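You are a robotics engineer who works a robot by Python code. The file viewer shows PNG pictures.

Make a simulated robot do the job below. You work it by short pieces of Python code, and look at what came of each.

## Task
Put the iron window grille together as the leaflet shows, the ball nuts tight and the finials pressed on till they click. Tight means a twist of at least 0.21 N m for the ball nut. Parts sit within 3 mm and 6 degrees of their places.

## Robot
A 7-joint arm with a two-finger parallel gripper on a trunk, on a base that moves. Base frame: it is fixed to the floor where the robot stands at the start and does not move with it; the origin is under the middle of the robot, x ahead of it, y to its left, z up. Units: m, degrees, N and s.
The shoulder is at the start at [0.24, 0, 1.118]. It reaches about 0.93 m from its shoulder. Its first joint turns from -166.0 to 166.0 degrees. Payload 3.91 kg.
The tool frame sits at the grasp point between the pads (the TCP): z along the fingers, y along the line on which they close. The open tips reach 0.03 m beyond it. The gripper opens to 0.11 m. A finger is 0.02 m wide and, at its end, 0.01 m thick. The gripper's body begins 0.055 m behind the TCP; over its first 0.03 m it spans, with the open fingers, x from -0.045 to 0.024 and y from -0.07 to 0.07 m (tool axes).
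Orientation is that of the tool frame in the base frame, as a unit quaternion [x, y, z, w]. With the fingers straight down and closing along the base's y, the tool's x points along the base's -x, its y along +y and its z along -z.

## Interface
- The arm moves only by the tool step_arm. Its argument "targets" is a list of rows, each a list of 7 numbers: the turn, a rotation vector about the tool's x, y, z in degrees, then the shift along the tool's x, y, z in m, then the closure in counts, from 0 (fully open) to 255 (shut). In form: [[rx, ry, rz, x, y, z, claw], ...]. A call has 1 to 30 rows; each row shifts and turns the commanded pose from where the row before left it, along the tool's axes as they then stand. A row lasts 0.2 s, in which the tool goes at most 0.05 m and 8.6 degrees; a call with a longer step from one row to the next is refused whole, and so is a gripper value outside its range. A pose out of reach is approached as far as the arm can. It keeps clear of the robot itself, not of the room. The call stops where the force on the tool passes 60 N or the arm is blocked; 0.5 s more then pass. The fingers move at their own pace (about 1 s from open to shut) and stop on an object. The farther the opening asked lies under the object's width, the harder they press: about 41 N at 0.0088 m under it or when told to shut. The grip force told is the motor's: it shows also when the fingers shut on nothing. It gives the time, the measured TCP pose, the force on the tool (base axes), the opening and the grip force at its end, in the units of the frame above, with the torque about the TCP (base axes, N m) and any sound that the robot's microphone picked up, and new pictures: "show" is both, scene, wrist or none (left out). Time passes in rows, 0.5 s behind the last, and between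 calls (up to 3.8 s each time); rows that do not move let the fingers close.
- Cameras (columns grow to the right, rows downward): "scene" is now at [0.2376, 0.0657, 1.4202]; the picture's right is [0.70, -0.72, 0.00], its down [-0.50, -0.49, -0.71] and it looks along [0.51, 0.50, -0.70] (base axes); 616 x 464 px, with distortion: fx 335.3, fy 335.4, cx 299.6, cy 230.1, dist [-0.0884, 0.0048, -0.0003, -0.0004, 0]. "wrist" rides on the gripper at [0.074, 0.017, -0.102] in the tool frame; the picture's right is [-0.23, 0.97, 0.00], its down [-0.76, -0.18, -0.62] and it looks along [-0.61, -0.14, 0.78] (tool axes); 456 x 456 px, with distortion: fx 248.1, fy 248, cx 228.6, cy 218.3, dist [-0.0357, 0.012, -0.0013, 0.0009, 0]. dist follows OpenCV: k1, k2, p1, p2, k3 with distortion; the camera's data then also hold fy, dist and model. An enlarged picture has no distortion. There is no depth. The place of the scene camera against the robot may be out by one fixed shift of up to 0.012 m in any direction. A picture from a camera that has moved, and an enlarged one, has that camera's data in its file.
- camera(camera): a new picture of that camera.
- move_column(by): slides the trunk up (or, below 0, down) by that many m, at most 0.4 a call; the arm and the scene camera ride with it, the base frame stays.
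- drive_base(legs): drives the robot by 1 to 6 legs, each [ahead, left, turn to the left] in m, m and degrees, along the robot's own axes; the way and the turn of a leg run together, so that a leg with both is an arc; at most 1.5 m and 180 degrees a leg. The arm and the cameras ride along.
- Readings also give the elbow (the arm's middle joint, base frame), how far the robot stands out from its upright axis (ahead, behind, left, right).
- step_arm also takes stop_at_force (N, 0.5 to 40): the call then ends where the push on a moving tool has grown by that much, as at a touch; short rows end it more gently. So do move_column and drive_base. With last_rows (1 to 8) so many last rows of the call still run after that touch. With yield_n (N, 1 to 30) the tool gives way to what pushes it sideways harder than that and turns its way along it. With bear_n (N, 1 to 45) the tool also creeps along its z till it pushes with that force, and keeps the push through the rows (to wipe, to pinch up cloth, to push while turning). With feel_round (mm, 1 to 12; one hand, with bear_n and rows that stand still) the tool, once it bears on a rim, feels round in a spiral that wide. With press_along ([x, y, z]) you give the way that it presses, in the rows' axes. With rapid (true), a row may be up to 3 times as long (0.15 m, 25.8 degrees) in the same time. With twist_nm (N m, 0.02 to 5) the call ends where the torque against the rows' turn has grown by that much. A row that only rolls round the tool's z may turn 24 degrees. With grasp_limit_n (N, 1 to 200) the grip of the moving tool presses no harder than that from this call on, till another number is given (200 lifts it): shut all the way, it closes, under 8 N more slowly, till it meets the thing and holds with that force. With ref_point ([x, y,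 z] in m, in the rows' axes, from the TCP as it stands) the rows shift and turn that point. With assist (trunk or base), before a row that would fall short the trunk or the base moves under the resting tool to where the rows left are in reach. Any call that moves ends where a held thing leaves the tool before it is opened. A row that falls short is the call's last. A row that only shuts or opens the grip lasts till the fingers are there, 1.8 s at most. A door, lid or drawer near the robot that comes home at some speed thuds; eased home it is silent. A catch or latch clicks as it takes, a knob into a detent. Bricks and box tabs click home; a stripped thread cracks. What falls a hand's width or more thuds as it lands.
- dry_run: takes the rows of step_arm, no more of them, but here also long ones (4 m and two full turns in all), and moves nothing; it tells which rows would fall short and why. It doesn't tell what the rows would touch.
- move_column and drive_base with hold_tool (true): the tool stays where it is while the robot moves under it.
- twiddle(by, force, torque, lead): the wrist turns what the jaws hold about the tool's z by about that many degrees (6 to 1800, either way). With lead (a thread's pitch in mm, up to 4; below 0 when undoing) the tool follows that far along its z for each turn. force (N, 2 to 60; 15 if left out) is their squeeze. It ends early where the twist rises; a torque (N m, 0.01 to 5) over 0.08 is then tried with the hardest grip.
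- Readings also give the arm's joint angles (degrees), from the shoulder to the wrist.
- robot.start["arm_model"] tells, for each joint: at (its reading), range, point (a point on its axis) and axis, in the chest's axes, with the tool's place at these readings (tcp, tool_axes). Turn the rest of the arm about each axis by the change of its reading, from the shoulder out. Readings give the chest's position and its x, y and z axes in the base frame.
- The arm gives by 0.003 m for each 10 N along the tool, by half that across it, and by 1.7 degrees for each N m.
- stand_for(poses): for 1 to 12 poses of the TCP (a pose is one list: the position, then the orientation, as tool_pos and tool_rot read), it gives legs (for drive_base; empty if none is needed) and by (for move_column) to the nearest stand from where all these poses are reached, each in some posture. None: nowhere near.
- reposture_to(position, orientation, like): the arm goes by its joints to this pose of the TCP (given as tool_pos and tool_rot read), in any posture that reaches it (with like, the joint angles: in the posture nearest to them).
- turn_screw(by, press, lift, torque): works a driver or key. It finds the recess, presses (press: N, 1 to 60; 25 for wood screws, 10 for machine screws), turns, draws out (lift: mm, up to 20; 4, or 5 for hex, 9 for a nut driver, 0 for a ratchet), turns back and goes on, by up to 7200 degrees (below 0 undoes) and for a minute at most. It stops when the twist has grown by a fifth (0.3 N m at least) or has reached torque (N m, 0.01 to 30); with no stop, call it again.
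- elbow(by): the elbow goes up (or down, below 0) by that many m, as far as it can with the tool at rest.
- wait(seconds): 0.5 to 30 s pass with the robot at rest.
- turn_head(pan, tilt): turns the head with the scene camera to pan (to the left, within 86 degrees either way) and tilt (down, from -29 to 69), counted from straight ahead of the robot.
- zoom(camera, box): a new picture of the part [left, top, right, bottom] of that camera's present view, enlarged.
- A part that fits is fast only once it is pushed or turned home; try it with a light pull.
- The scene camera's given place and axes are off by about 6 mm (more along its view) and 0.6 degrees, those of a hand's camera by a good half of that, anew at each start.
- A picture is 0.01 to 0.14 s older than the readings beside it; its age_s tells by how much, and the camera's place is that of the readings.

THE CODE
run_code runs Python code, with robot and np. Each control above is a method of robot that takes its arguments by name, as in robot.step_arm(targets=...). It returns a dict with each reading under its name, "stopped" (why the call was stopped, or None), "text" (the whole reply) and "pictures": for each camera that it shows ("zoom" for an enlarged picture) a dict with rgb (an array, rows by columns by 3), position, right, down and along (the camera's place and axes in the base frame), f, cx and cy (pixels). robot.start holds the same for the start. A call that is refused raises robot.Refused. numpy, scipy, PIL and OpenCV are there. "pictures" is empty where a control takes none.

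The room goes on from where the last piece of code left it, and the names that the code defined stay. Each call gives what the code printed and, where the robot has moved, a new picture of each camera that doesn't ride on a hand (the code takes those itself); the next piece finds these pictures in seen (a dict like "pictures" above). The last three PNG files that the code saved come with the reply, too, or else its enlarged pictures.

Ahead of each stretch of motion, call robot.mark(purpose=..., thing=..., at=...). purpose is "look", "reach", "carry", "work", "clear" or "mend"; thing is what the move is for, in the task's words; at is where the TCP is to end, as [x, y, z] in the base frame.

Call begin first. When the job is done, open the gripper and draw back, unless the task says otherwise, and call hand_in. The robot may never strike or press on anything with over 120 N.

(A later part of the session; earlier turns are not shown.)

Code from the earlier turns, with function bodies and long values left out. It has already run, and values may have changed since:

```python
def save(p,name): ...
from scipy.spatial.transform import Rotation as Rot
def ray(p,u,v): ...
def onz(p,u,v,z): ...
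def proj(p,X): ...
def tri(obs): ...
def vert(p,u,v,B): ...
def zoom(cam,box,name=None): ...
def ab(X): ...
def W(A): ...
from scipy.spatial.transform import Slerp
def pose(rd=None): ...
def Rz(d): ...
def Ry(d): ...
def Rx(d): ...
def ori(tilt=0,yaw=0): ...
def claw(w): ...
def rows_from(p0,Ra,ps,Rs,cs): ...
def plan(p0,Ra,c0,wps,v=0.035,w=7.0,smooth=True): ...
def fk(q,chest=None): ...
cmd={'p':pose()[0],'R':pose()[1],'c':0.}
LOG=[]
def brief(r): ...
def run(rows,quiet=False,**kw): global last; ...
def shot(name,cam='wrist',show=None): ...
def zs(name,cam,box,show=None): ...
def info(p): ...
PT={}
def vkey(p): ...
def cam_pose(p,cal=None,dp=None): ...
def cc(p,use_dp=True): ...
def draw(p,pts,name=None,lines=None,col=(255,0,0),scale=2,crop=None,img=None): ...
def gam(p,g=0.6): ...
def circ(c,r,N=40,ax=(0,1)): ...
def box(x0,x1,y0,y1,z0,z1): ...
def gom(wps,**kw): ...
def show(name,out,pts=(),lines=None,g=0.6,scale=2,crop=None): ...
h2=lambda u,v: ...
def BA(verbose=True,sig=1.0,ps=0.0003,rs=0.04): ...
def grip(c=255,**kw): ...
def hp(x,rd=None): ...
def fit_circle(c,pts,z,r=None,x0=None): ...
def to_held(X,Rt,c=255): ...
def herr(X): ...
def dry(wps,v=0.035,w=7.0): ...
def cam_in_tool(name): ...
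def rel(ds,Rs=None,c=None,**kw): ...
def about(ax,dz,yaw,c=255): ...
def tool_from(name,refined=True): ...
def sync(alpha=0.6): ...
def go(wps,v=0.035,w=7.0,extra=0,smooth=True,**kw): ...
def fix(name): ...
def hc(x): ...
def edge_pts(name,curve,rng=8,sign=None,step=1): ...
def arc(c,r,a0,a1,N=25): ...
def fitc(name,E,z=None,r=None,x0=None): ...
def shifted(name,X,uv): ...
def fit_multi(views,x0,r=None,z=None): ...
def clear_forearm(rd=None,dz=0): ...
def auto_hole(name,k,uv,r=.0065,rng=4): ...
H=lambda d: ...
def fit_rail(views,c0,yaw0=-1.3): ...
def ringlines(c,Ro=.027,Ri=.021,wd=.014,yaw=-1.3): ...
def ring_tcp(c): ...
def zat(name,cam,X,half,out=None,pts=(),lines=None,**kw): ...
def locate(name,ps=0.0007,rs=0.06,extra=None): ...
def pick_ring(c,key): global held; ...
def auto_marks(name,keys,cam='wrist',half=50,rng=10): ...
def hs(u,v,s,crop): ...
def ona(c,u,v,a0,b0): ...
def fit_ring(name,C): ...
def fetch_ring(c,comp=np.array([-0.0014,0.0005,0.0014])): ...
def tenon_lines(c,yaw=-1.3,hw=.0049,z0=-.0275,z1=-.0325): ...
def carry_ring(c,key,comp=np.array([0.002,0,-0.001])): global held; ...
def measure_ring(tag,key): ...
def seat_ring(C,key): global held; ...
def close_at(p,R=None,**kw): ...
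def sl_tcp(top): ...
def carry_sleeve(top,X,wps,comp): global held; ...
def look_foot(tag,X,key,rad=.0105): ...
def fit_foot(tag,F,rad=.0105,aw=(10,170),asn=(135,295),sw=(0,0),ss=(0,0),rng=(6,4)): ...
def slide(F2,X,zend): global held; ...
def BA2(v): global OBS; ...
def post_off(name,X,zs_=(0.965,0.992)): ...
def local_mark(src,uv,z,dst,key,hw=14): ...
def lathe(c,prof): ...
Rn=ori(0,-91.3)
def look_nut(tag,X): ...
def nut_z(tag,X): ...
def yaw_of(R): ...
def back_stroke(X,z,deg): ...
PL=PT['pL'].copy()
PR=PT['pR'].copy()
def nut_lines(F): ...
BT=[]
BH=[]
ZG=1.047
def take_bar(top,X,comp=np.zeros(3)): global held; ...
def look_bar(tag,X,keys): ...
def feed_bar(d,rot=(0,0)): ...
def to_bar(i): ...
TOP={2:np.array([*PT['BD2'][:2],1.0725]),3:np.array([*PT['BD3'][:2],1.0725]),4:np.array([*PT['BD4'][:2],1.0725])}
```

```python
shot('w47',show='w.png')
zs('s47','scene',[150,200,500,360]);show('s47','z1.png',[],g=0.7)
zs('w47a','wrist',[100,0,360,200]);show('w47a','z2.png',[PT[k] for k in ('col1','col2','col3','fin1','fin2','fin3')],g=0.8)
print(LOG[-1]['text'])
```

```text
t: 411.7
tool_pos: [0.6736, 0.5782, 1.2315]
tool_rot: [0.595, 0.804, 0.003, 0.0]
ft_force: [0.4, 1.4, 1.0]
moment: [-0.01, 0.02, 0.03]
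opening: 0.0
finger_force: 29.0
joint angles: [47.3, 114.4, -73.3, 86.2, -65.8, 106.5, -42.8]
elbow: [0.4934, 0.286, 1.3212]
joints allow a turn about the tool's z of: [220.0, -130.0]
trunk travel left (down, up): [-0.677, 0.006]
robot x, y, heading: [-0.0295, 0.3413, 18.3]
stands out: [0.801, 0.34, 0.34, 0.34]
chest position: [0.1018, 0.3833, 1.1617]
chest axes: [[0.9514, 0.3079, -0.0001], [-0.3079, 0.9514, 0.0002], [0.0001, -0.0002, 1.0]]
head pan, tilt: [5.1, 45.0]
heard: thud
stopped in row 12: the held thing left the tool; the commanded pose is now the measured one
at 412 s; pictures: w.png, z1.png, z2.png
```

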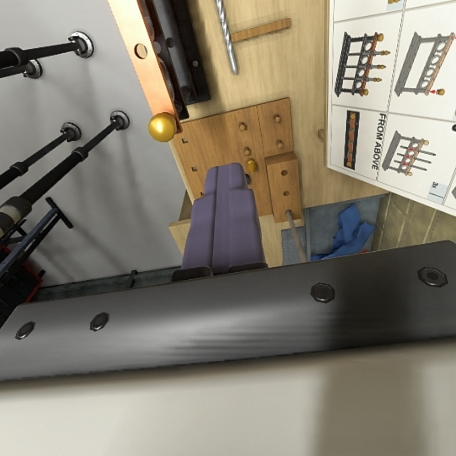

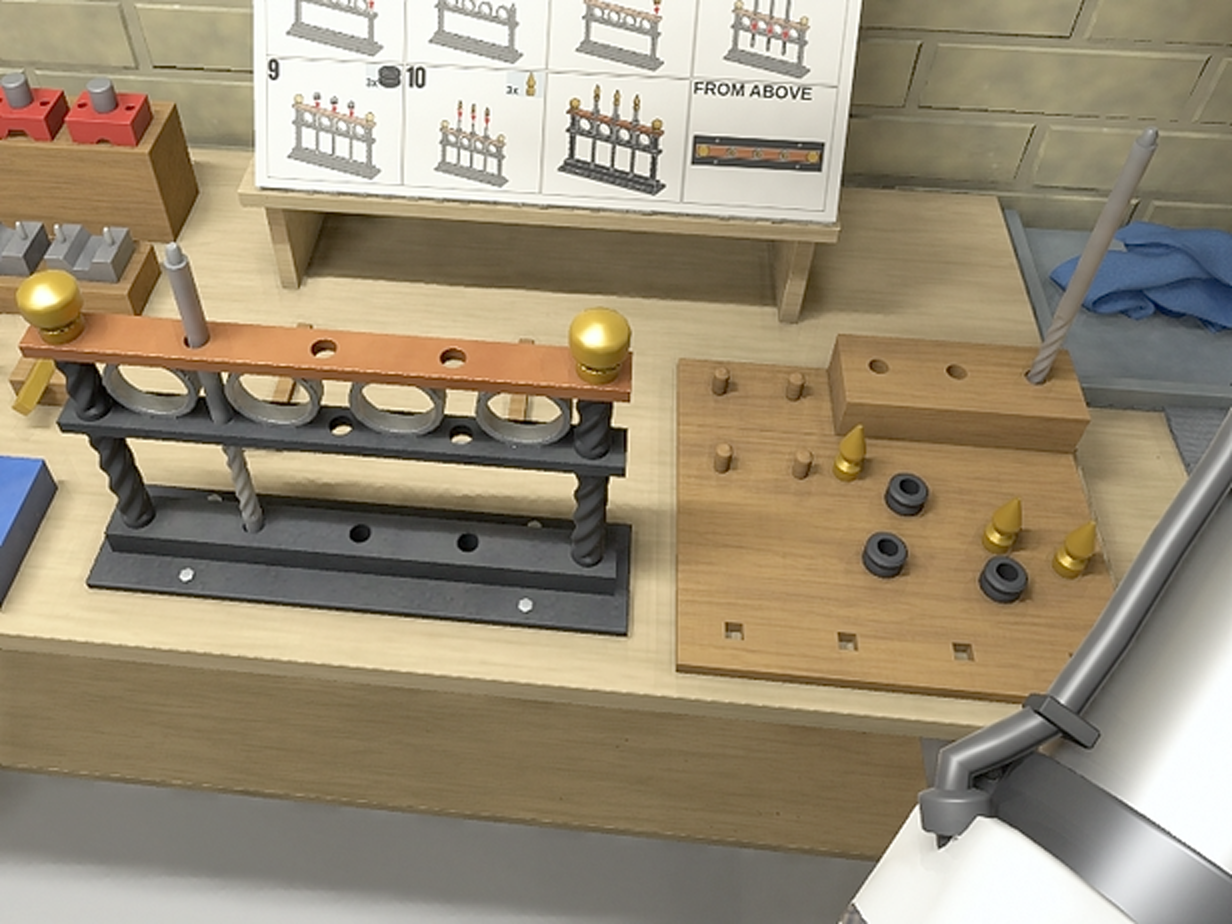

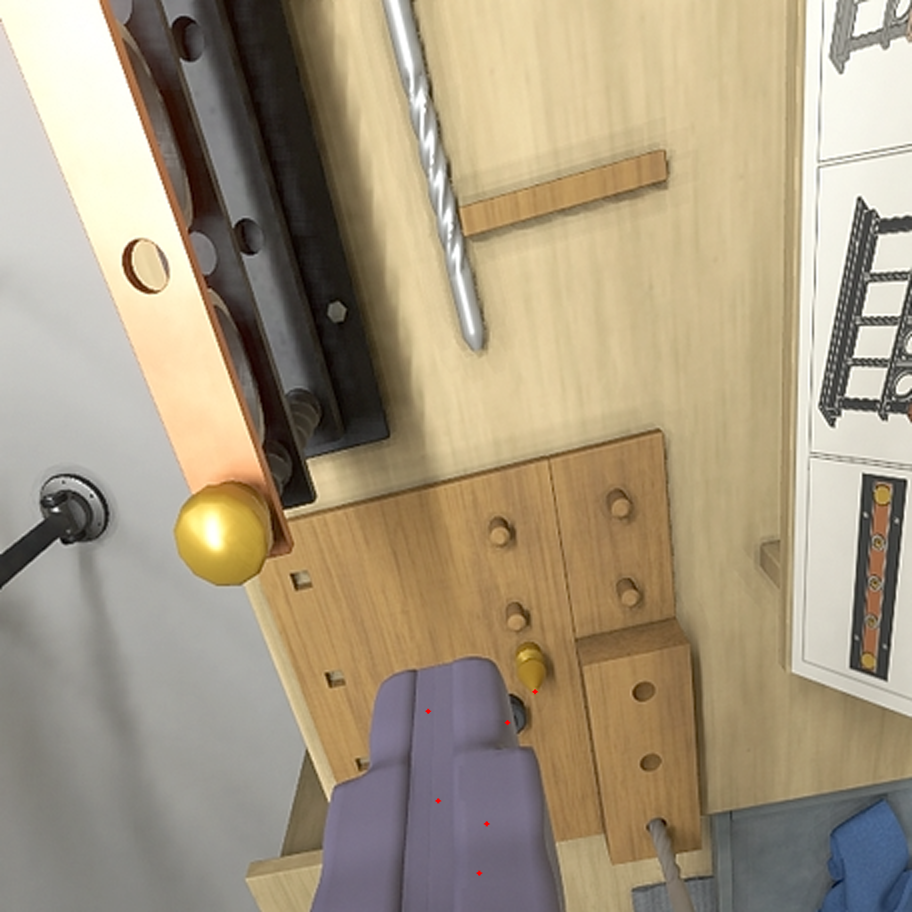

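```python
pg_=np.array([0.8936,0.0803,1.0477]);tg_=PT['BD3']+[0,0,0.006+0.2433]
ps,Q,cs=plan(pg_,Rn,255,[(pg_+[0,0,0.03],Rn,255),(pg_+[0,0,0.062],Rn,255),([0.845,0.5*(pg_[1]+0.34),1.185],Rn,255),([0.805,max(tg_[1]-0.07,0.35),1.25],Rn,255),(tg_+[0.012,-0.008,0.008],Rn,255),(tg_,Rn,255)],0.035,7)
print((ps-[0,0,0.2433]).round(3))
c=cc('w47a');ZTB=0.8005
A=onz(c,*h2(476,350),ZTB+.006);Bq=onz(c,*h2(398,0),ZTB+.006);print('foot',A.round(4),Bq.round(4),'spacer',[onz(c,*h2(*u),0.811).round(4) for u in [(460,206),(467,236),(665,150)]])
ud=(Bq-A)/np.linalg.norm(Bq-A);print(ud,A+0.26*ud)
# things at the left, from two pictures
print('yellow bar near end',tri([(cc('s13a'),*h2(371,441)),(cc('w1a'),432,296)]))
print('block corner',onz(cc('s13a'),*h2(494,441),ZTB).round(3),onz(cc('s13a'),*h2(345,380),ZTB+.02).round(3))
print('blue',onz(cc('s13a'),*h2(450,616),ZTB).round(3),vert(cc('s13a'),*h2(415,549),onz(cc('s13a'),*h2(450,616),ZTB)).round(3))
show('w16','z1.png',[],g=0.8,scale=2)
print([onz(cc('w16'),*u,z).round(3) for u,z in [((310,37),.8),((342,30),.8),((288,17),.83),((356,0),.83),((390,31),.8),((325,171),.811),((253,66),.8)]])
```

```text
[[0.894 0.08  0.826]
 [0.894 0.08  0.854]
 [0.893 0.083 0.877]
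 [0.885 0.101 0.896]
 [0.871 0.135 0.913]
 [0.856 0.177 0.929]
 [0.844 0.216 0.944]
 [0.836 0.253 0.959]
 [0.83  0.293 0.972]
 [0.824 0.332 0.984]
 [0.817 0.369 0.995]
 [0.809 0.401 1.004]
 [0.797 0.429 1.011]
 [0.777 0.453 1.018]
 [0.758 0.471 1.021]
 [0.743 0.483 1.013]]
foot [0.8345 0.3364 0.8065] [0.8319 0.4743 0.8065] spacer [array([0.8409, 0.3981, 0.811 ]), array([0.8414, 0.3858, 0.811 ]), array([0.9393, 0.3949, 0.811 ])]
[-0.01877754  0.99982369  0.        ] [0.82960097 0.59632008 0.8065    ]
yellow bar near end (array([0.77320074, 0.69417438, 0.92365908]), [0.0194, 0.0194])
block corner [0.856 0.721 0.8  ] [0.862 0.769 0.82 ]
blue [0.783 0.707 0.8  ] [0.782 0.708 0.834]
[array([0.854, 0.721, 0.8  ]), array([0.891, 0.719, 0.8  ]), array([0.826, 0.735, 0.83 ]), array([0.896, 0.732, 0.83 ]), array([0.942, 0.703, 0.8  ]), array([0.845, 0.563, 0.811]), array([0.782, 0.708, 0.8  ])]
at 412 s; pictures: z1.png
```

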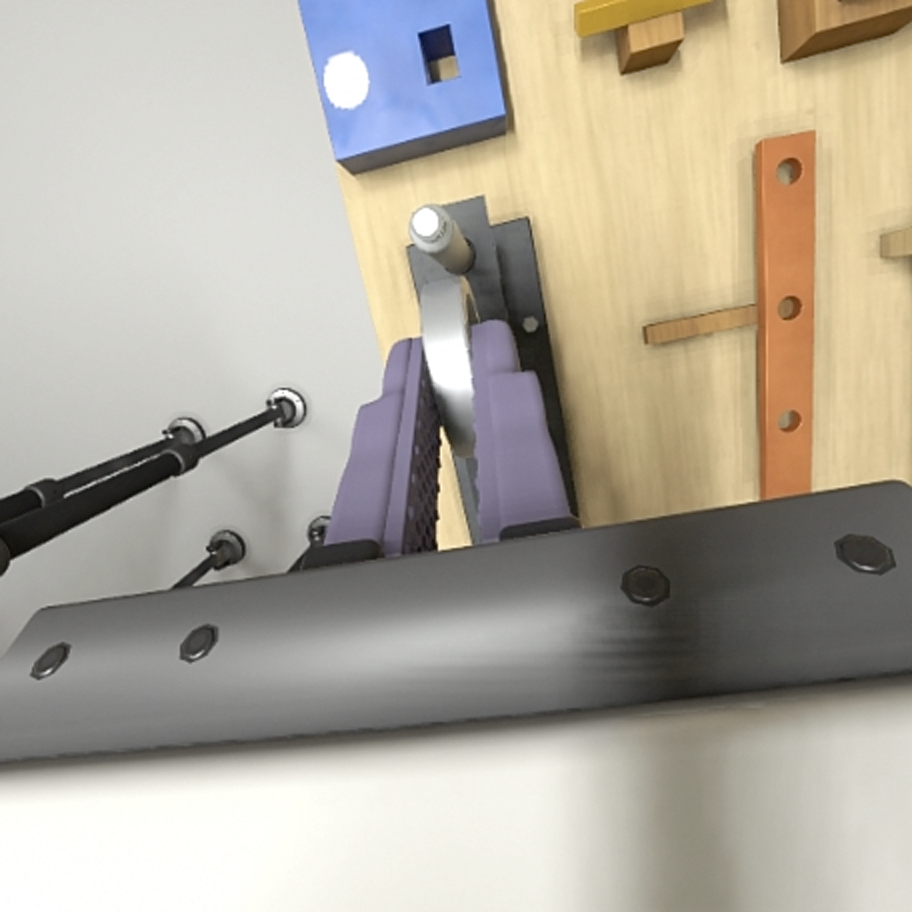

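```python
sync(1.0);cmd['c']=255.
FOOT=A.copy();UD=ud.copy();Rl=ori(0,-90+np.degrees(np.arctan2(-UD[0],UD[1])));print(Rl[:,0])
GB=FOOT+0.206*UD
robot.mark(purpose='mend',thing='fallen bar',at=W([GB[0],GB[1],0.831]).tolist())
c_=claw(0.028)
r=go([([0.834,0.47,1.17],Rl,claw(0.02)),([0.838,0.538,1.07],Rl,c_),([0.837,GB[1],0.905],Rl,c_)],v=0.035);sync(1.0);clear_forearm();clear_forearm(dz=-0.07)
shot('w48',show='w.png')
zs('w48a','wrist',[140,0,340,200]);show('w48a','z1.png',[GB,FOOT+0.26*UD],g=0.8)
p,R=cmd['p'],cmd['R'];zat('s48','scene',p+[0,0,0.12],90);show('s48','z2.png',[],box(-.024,.024,-.06,.06,-.055,-.115))
```

```text
[-0.01877754  0.99982369  0.        ]
t 414.9 p [0.8387 0.5411 0.9052] cmd-p mm [-1.7  1.2 -0.2] deg [ 0.32 -0.05  0.27] F [-0.4 -0.6 -0.8] M [-0.03 -0.02  0.  ] open 0.028 grip 0.0 stop None
   q [21.7, 93.1, -100.8, 88.5, -86.6, 79.6, -24.8] elbow [0.663 0.231 1.178] chest z 1.1617
    ["joints allow a turn about the tool's z of: [200.0, -140.0]"]
   forearm axis to pR 0.136   forearm axis to pL 0.158   forearm axis to bar1 0.267
   forearm axis to pR 0.068   forearm axis to pL 0.129   forearm axis to bar1 0.25
at 415 s; pictures: scene, w.png, z1.png, z2.png
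```

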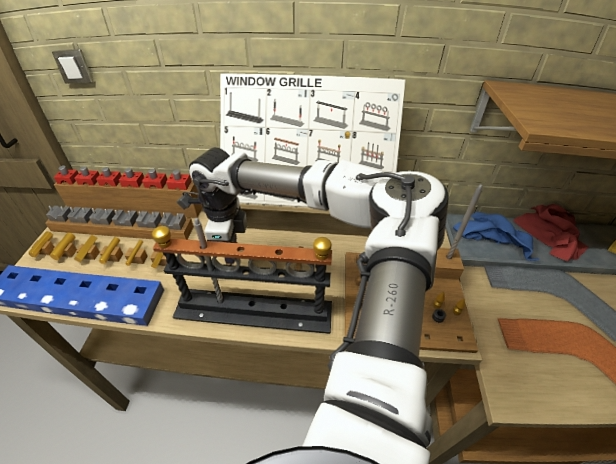

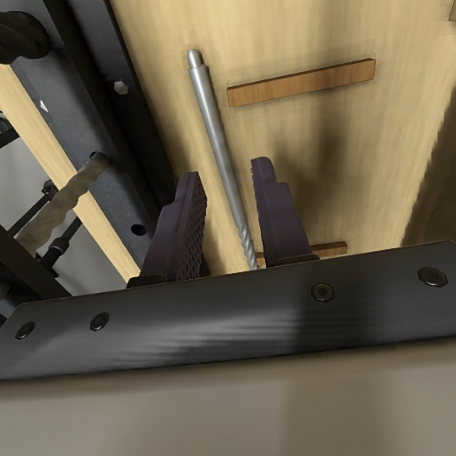

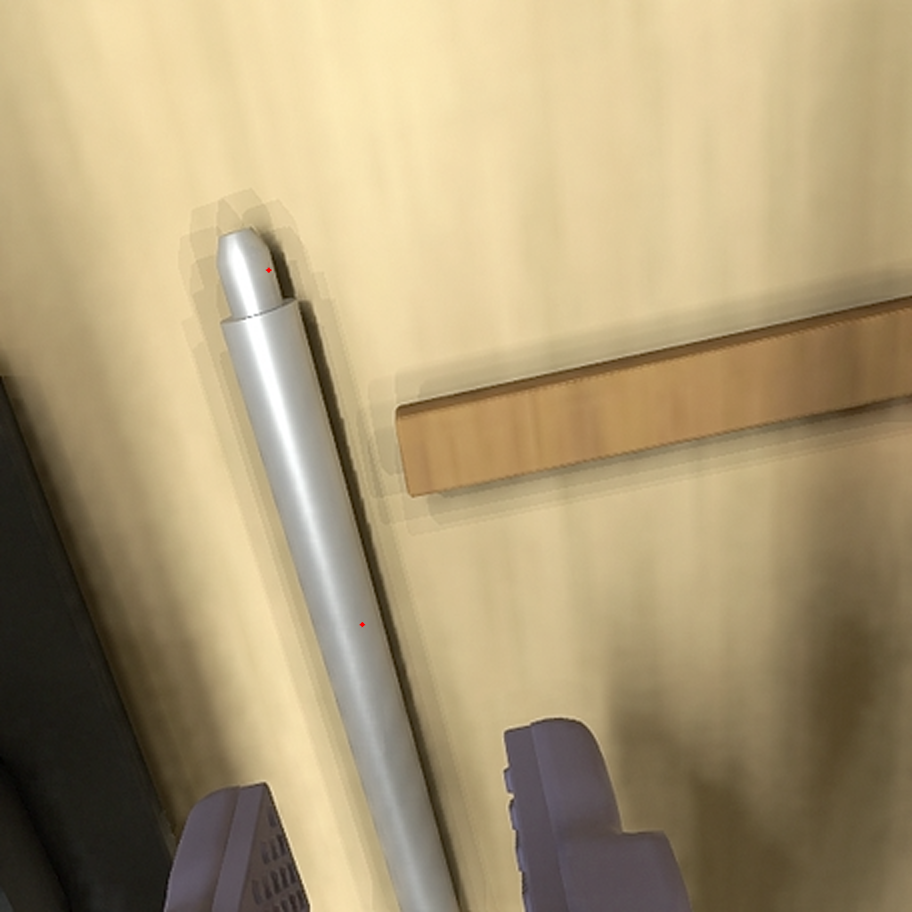

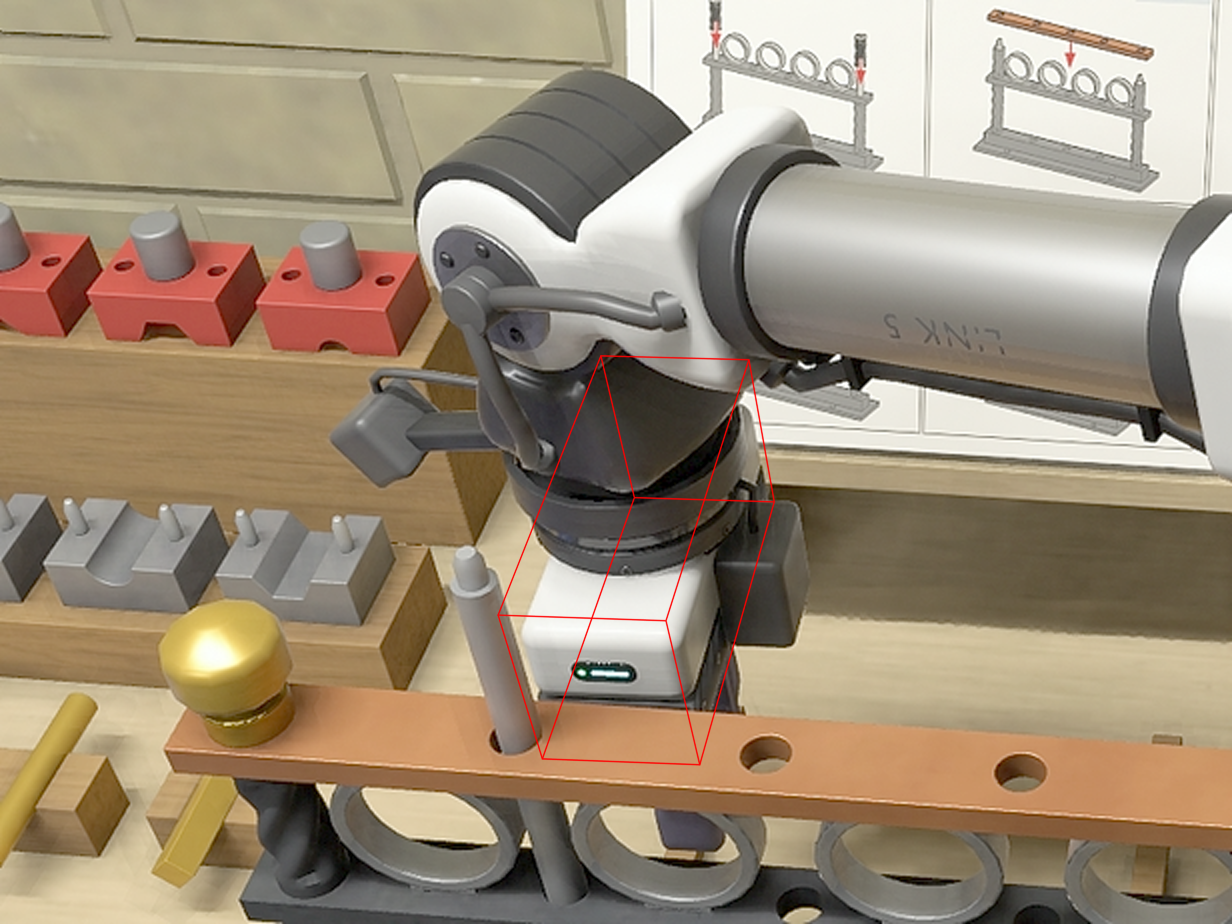

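```python
c=cc('w48a');ZA=0.807
Tq=onz(c,*h2(238,232),ZA);Sq=onz(c,*h2(260,311),ZA);Mq=onz(c,*h2(428,905),ZA);print(Tq.round(4),Sq.round(4),Mq.round(4),np.linalg.norm(Tq-FOOT),[onz(c,*h2(*u),0.811).round(4) for u in [(397,413),(411,495)]])
UD=(Sq-FOOT)*[1,1,0];UD/=np.linalg.norm(UD);print(UD,(Sq-Mq)/np.linalg.norm(Sq-Mq))
last=robot.elbow(by=0.12);brief(last)
def clear2(dz=0,dz_el=None):
    J=fk(last['joint angles'])[2];J[5,2]+=dz;J[3:5,2]+=dz*0.55 if dz_el is None else dz_el
    s=np.linspace(0,1,50)[:,None];L=J[3]*(1-s)+J[5]*s
    for nm,X in (('nutR',[*PR[:2],1.047]),('nutL',[*PL[:2],1.047]),('barL',[0.745,0.552,1.075]),('rail',None)):
        if X is None: D=np.stack([L[:,0]-0.757,np.maximum(L[:,2]-1.007,0)],1)
        else: D=L-X;D[:,2]=np.maximum(D[:,2],0)
        print('  ',nm,np.linalg.norm(D,axis=1).min().round(3),end='')
    print()
clear2();clear2(-0.075)
```

```text
[0.8267 0.6016 0.807 ] [0.827  0.5916 0.807 ] [0.8302 0.4815 0.807 ] 0.2653726987458392 [array([0.8441, 0.5747, 0.811 ]), array([0.8438, 0.5626, 0.811 ])]
[-0.02936499  0.99956876  0.        ] [-0.02892653  0.99958154  0.        ]
t 416.1 p [0.8363 0.5421 0.9059] cmd-p mm [ 2.  -0.8 -1. ] deg [-0.02  0.17 -0.05] F [ 0.4 -0.2  0.9] M [ 0.01 -0.01  0.03] open 0.028 grip 0.1 stop None
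   q [11.9, 114.7, -127.8, 88.6, -59.3, 57.0, -32.0] elbow [0.649 0.291 1.29 ] chest z 1.1616
   nutR 0.174   nutL 0.142   barL 0.098   rail 0.132
   nutR 0.126   nutL 0.127   barL 0.081   rail 0.08
at 416 s; pictures: scene
```

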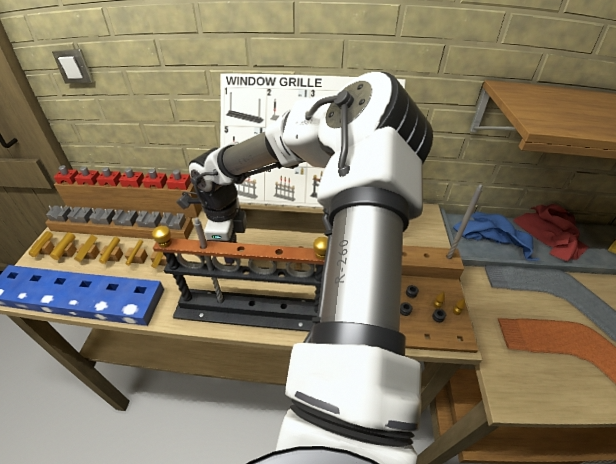

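```python
sync(0.6)
FOOT[2]=0.807;RAD=0.2097;GB=FOOT+RAD*UD
yawb=np.degrees(np.arctan2(-UD[0],UD[1]))
def Rlean(lean,tilt=0): return Rz(yawb)@Ry(lean)@ori(tilt,-90)
Rl=Rlean(3);print(Rl[:,2],GB)
PIV=0.0235   # pinch point, tool z
g=GB-PIV*Rl[:,2]
r=go([(g+[0.003,0,0.04],Rl,c_),(g+[0,0,0.008],Rl,c_)],v=0.018);sync(0.7);clear2()
r=go([(g+[0,0,0.004],Rl,c_),(g+[0,0,-0.004],Rl,c_)],v=0.002,stop_at_force=3);clear2()
shot('w49',show='w.png');zs('w49a','wrist',[140,40,340,260]);show('w49a','z1.png',[GB],g=0.8)
```

```text
[-0.05231339 -0.00153685 -0.99862953] [0.82832529 0.54597549 0.807     ]
t 417.2 p [0.8292 0.546  0.8367] cmd-p mm [0.4 0.  1.8] deg [-0.09  0.13 -0.11] F [ 0.3  0.1 -0.2] M [ 0.01 -0.01 -0.03] open 0.028 grip 0.0 stop None
   q [12.5, 103.2, -125.1, 85.1, -68.0, 58.9, -30.5] elbow [0.667 0.286 1.225] chest z 1.1622
    ["joints allow a turn about the tool's z of: [210.0, -140.0]"]
   nutR 0.116   nutL 0.126   barL 0.084   rail 0.084
t 418.8 p [0.8305 0.5446 0.8311] cmd-p mm [-1.   1.4  0. ] deg [-0.09  0.13 -0.11] F [ 0.4 -0.1 -0.4] M [-0.03  0.02  0.01] open 0.028 grip 0.1 stop stopped in row 6: the force on the tool changed by as much as was asked; the commanded pose now lies on the row's line, as far along as the tool got
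   q [12.2, 102.6, -125.4, 84.6, -68.3, 58.6, -30.6] elbow [0.668 0.287 1.219] chest z 1.1622
    ["joints allow a turn about the tool's z of: [210.0, -140.0]", "stopped in row 6: the force on the tool changed by as much as was asked; the commanded pose now lies on the row's line, as far along as the tool got"]
   nutR 0.113   nutL 0.126   barL 0.084   rail 0.08
at 419 s; pictures: scene, w.png, z1.png
```

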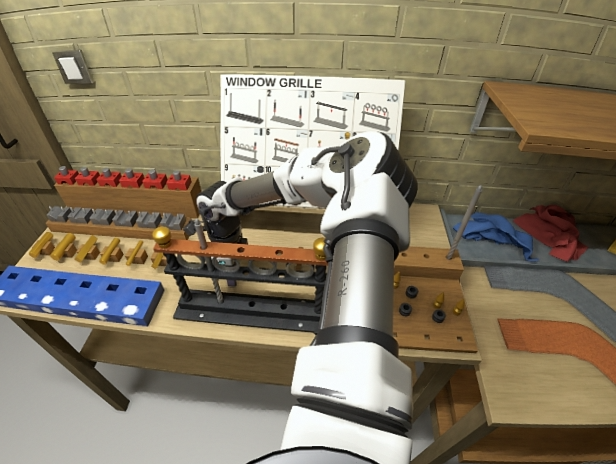

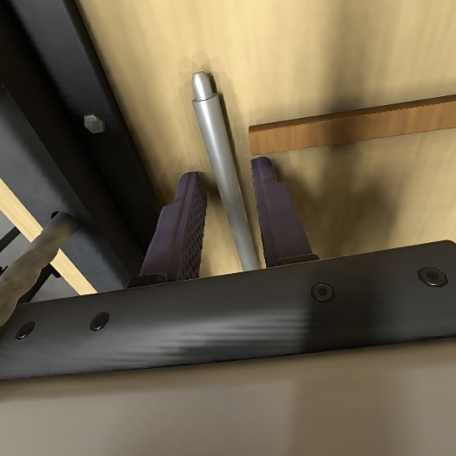

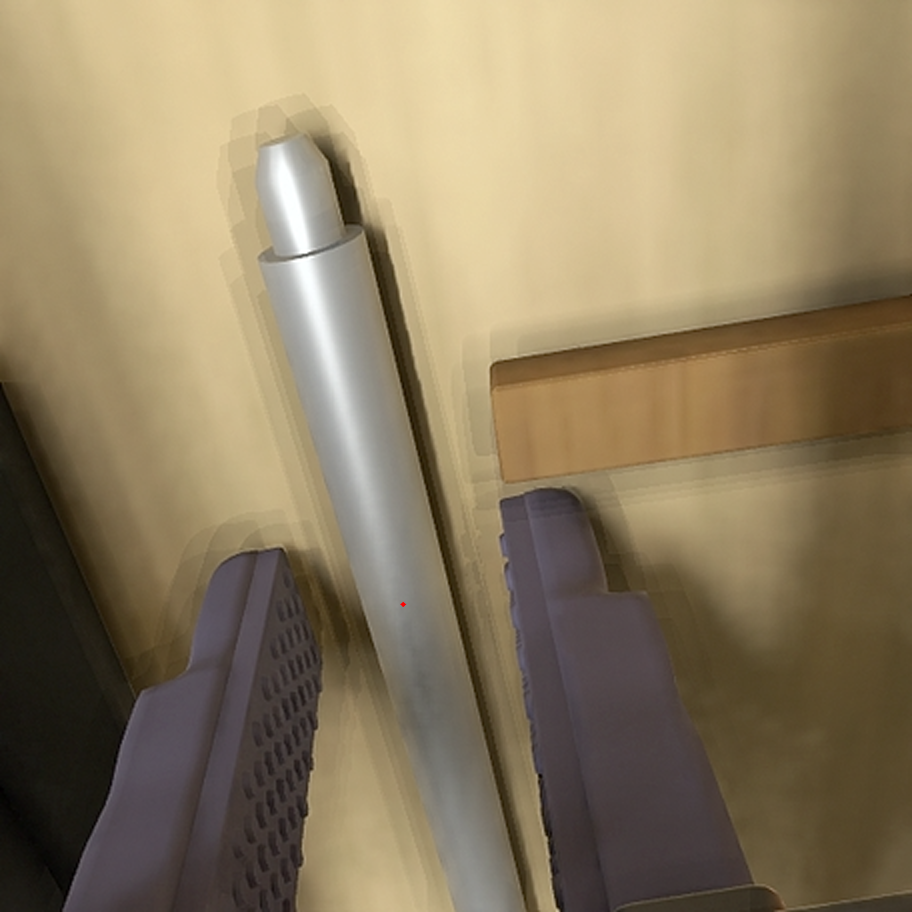

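```python
r=grip(255,grasp_limit_n=7)
GB0=cmd['p']+PIV*cmd['R'][:,2];print(GB0)
def arc_pt(phi,lean):
    f=np.radians(phi);up=-Rlean(lean)[:,2]
    zf=max(0.003*np.cos(f),0.006*np.cos(f)-0.008*np.sin(f))-0.006
    return GB0-RAD*UD+[0,0,zf]+RAD*(np.cos(f)*UD+np.sin(f)*up)
def arc_wp(phis,lean=3): return [(arc_pt(f,lean)-PIV*Rlean(lean)[:,2],Rlean(lean),255) for f in phis]
r=go(arc_wp([5,10,15,20,25,30,35,40,45]),v=0.012);clear2()
shot('w50',show='w.png');zs('w50a','wrist',[140,40,340,280]);show('w50a','z1.png',[],[[GB0-RAD*UD,arc_pt(45,3)+(arc_pt(45,3)-GB0+RAD*UD)*0.265]],g=0.8)
zs('s50','scene',[180,170,380,320]);show('s50','z2.png',[],[[GB0-RAD*UD,arc_pt(45,3)]])
```

```text
t 420.3 p [0.8306 0.5446 0.8311] cmd-p mm [-1.1  1.4  0. ] deg [-0.09  0.13 -0.11] F [ 0.9 -0.3  1.2] M [ 0.01  0.02 -0.01] open 0.0118 grip 7.7 stop None
   q [12.2, 102.6, -125.4, 84.6, -68.3, 58.6, -30.6] elbow [0.668 0.287 1.219] chest z 1.1623
    ['mean force: [-0.18, 0.13, 0.11]', "joints allow a turn about the tool's z of: [210.0, -140.0]"]
[0.82832529 0.54597549 0.80764545]
t 423.5 p [0.8412 0.4845 0.9751] cmd-p mm [-2.1  0.4  0.2] deg [-0.25  0.16 -0.1 ] F [-0.5  0.7 -1.4] M [ 0.05 -0.03  0.01] open 0.0114 grip 7.0 stop None
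   q [26.5, 110.8, -109.4, 90.8, -65.7, 73.1, -35.4] elbow [0.634 0.214 1.281] chest z 1.1656
    ["joints allow a turn about the tool's z of: [210.0, -140.0]"]
   nutR 0.181   nutL 0.223   barL 0.165   rail 0.198
at 424 s; pictures: scene, w.png, z1.png, z2.png
```

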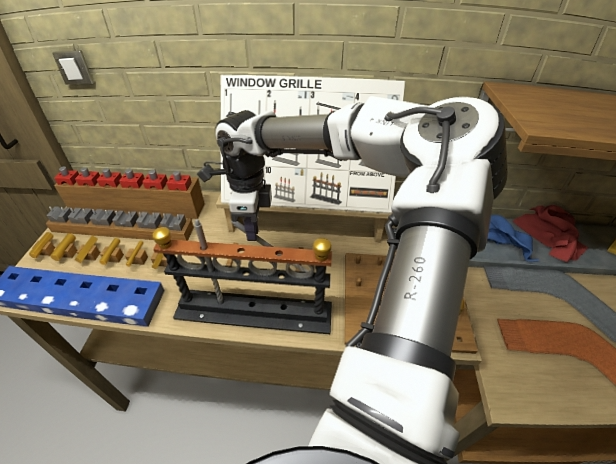

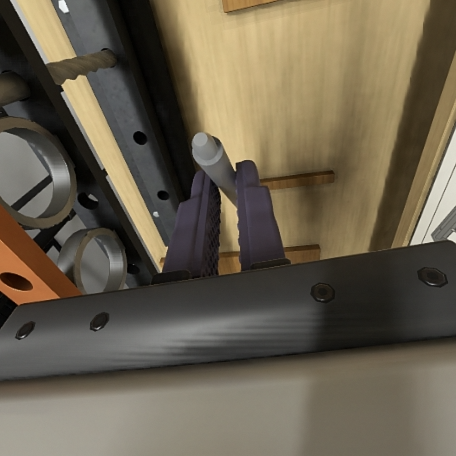

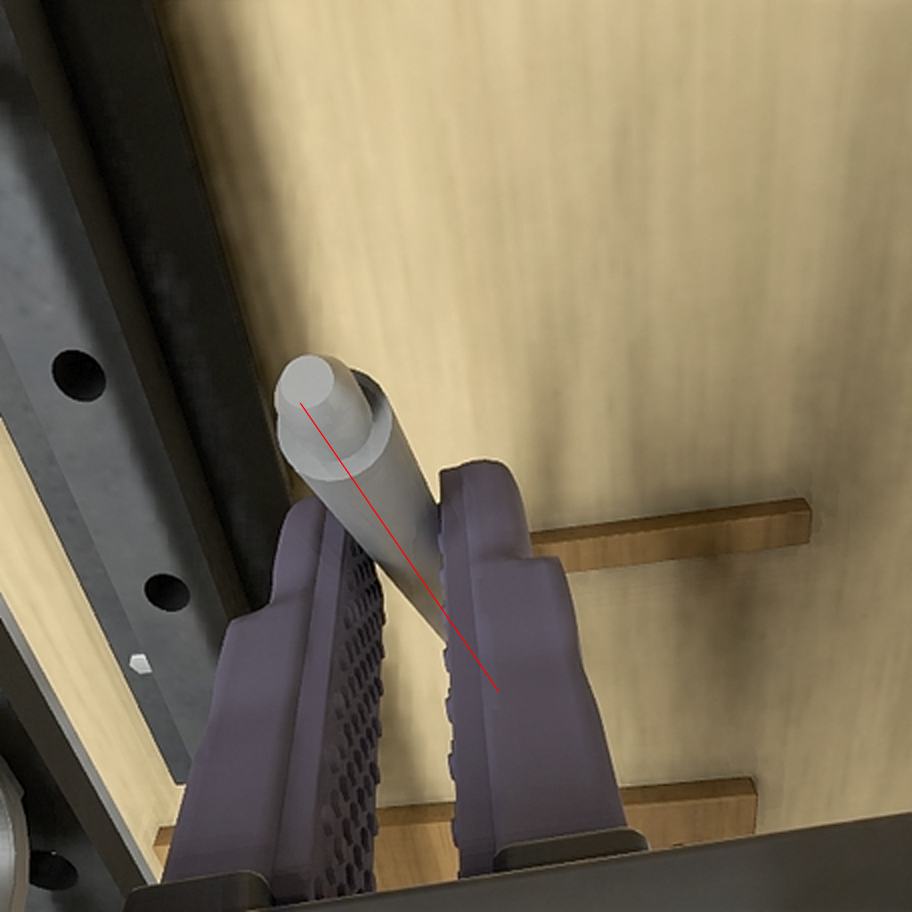

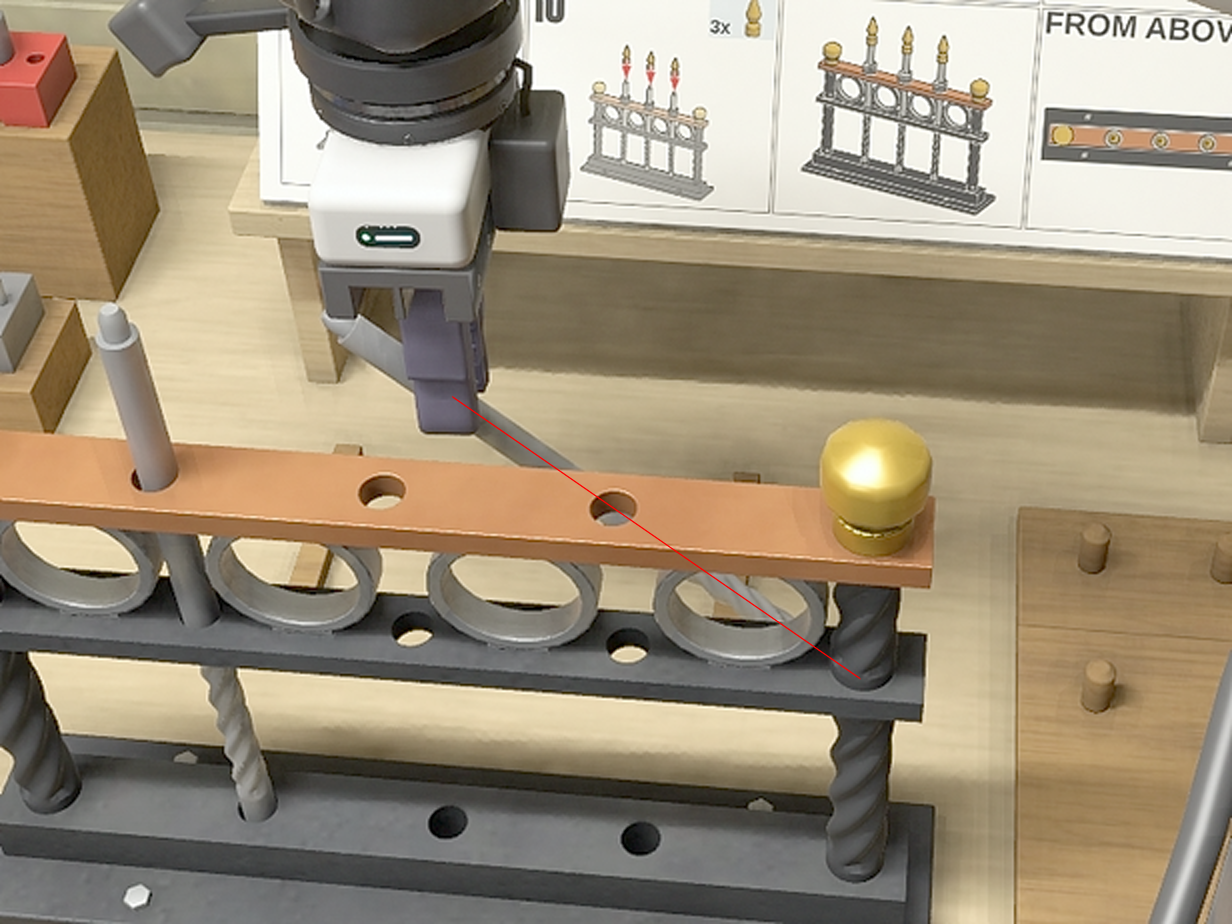

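```python
r=go(arc_wp([50,55,60,65,70]),v=0.010);clear2()
phi=70
def bar_line(phi,lean=3):
    P_=arc_pt(phi,lean);F_=GB0-RAD*UD-[0,0,.005];return [F_,P_,P_+(P_-F_)*0.265]
shot('w51',show='w.png');zs('w51a','wrist',[140,40,340,280]);show('w51a','z1.png',[],[bar_line(phi)],g=0.8)
zs('s51','scene',[220,150,400,310]);show('s51','z2.png',[],[bar_line(phi)])
```

```text
t 426.0 p [0.8437 0.4087 1.0227] cmd-p mm [ 0.2 -0.3  0.2] deg [-0.09  0.13  0.05] F [-0.4  0.9 -0.2] M [ 0.02  0.02 -0.01] open 0.0114 grip 6.5 stop None
   q [38.1, 109.6, -99.6, 92.7, -68.3, 81.8, -41.0] elbow [0.609 0.151 1.28 ] chest z 1.1633
    ["joints allow a turn about the tool's z of: [220.0, -130.0]"]
   nutR 0.2   nutL 0.306   barL 0.238   rail 0.236
at 426 s; pictures: scene, w.png, z1.png, z2.png
```

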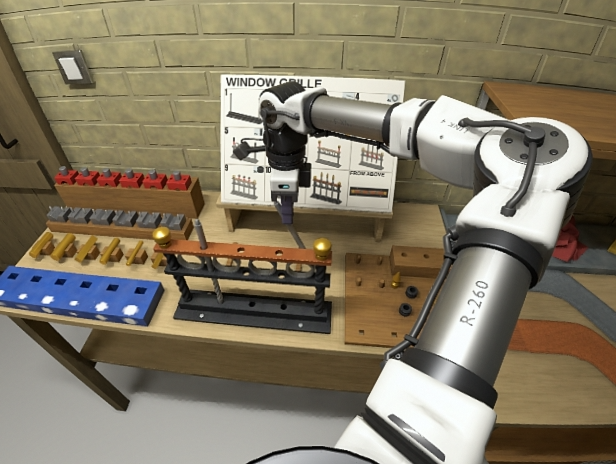

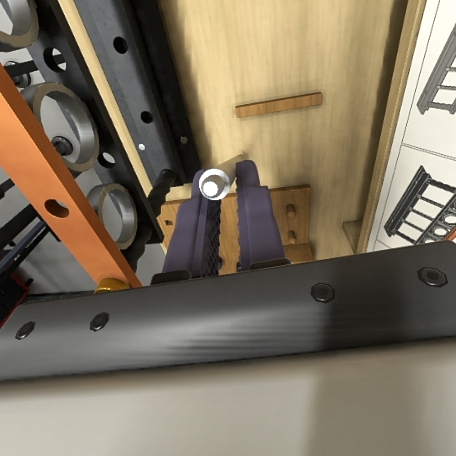

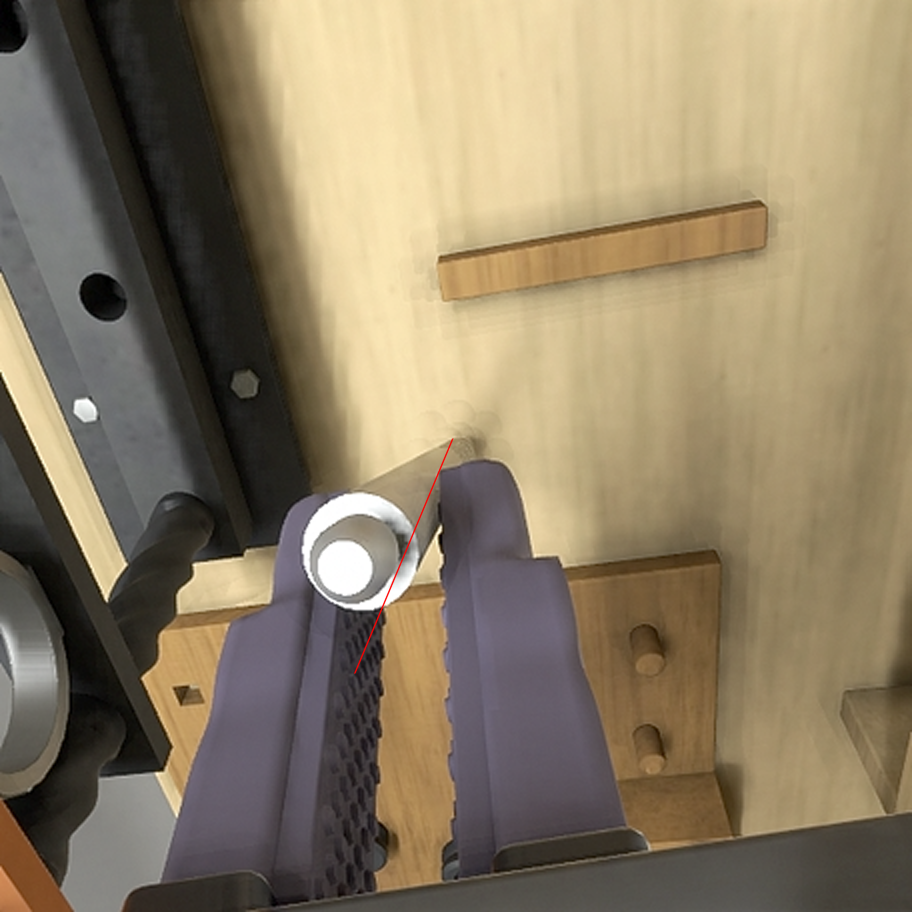

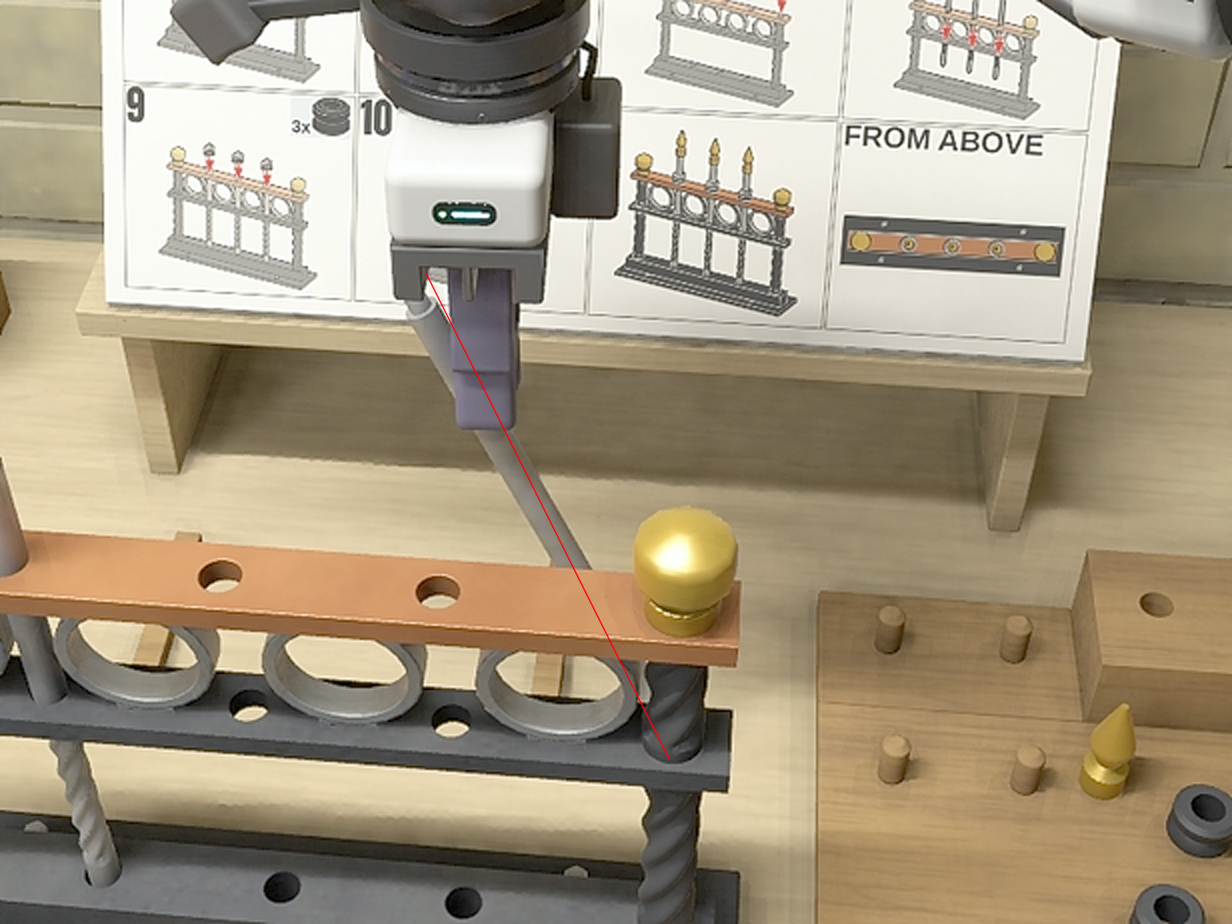

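```python
sync(1.0)
def on_pad_plane(c,u,v,p,R):
    o,d=ray(c,u,v);nn=R[:,1];X=o+d*((p-o)@nn)/(d@nn);return X,R.T@(X-p)
pt,Rt_=tool_from('w51a',False);print(on_pad_plane(cc('w51a'),*h2(344,568),pt,Rt_),on_pad_plane(cc('w51a'),*h2(361,551),pt,Rt_))
zat('s51b','scene',cmd['p']-[0,0,0.03],52)
p,R=cmd['p'],cmd['R']
pad=[[p+R@np.array([x,-.0157,z]) for x,z in [(.01,-.0),(.01,.029),(-.01,.029),(-.01,0)]],[p+R@np.array([x,0,z]) for x,z in [(.01,-.03),(.01,.029),(-.01,.029),(-.01,-.03)]]]
show('s51b','z1.png',[],pad)
```

```text
(array([0.84542698, 0.43561763, 1.04678896]), array([ 2.74053285e-02,  2.85464496e-17, -2.39095009e-02])) (array([0.84507097, 0.43139587, 1.03695422]), array([ 2.31840392e-02, -5.88965148e-17, -1.40687603e-02]))
at 426 s; pictures: z1.png
```

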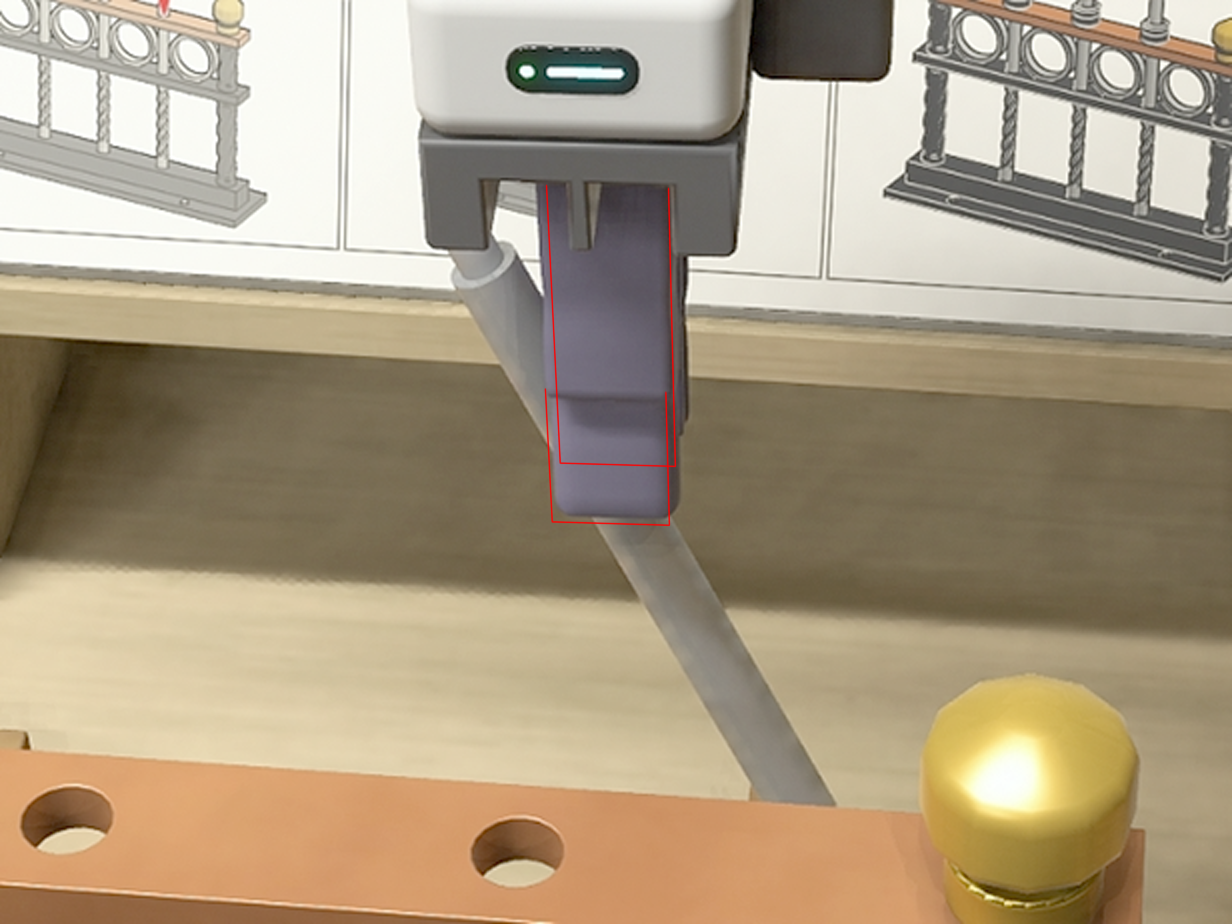

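```python
r=grip(255,grasp_limit_n=200)
zs('w52a','wrist',[170,130,270,230]);show('w52a','z1.png',[],g=0.8,scale=1)
ang=22.3;ubar=np.array([-np.sin(np.radians(ang)),0,np.cos(np.radians(ang))]);top_t=np.array([0.0268,0,-0.0239]);held=top_t+0.265*ubar
F=hc(held);print('foot',F.round(4))
Rv=ori(-ang,-91.3)
sl=Slerp([0,1],Rot.from_matrix([cmd['R'],Rv]))
wp=[]
for k in (0.25,0.5,0.75,1.0):
    Rk=sl(k).as_matrix();wp.append((F+[-0.004*k,0.004*k,0.03*k**1.5]-Rk@held,Rk,255))
r=go(wp,v=0.012,w=3);sync(1.0);clear2()
F=hc(held);Tp=hc(top_t)
shot('w53',show='w.png');zs('s53','scene',[240,150,420,310]);show('s53','z2.png',[F,Tp],[[F,Tp]])
```

```text
t 427.1 p [0.8443 0.4057 1.0237] cmd-p mm [ 0.1  2.8 -0.9] deg [-0.16  0.02  0.1 ] F [-0.4  0.9 -0.4] M [ 0.04  0.04 -0.01] open 0.0107 grip 41.1 stop None
   q [38.2, 109.6, -99.6, 92.7, -68.2, 81.8, -41.0] elbow [0.607 0.151 1.279] chest z 1.1633
    ['mean force: [-0.18, 0.71, 0.21]', "joints allow a turn about the tool's z of: [220.0, -130.0]"]
foot [0.8356 0.3347 0.8017]
t 429.1 p [0.832  0.3216 1.0638] cmd-p mm [-0.8  1.3  0.6] deg [-0.08 -0.29  0.15] F [-1.   0.4 -2.6] M [-0.05 -0.04 -0.01] open 0.0107 grip 41.1 stop None
   q [59.2, 102.6, -88.1, 96.8, -59.4, 76.7, -52.8] elbow [0.524 0.051 1.244] chest z 1.1633
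    ["joints allow a turn about the tool's z of: [240.0, -120.0]"]
   nutR 0.242   nutL 0.446   barL 0.368   rail 0.243
at 429 s; pictures: scene, z1.png, w.png, z2.png
```

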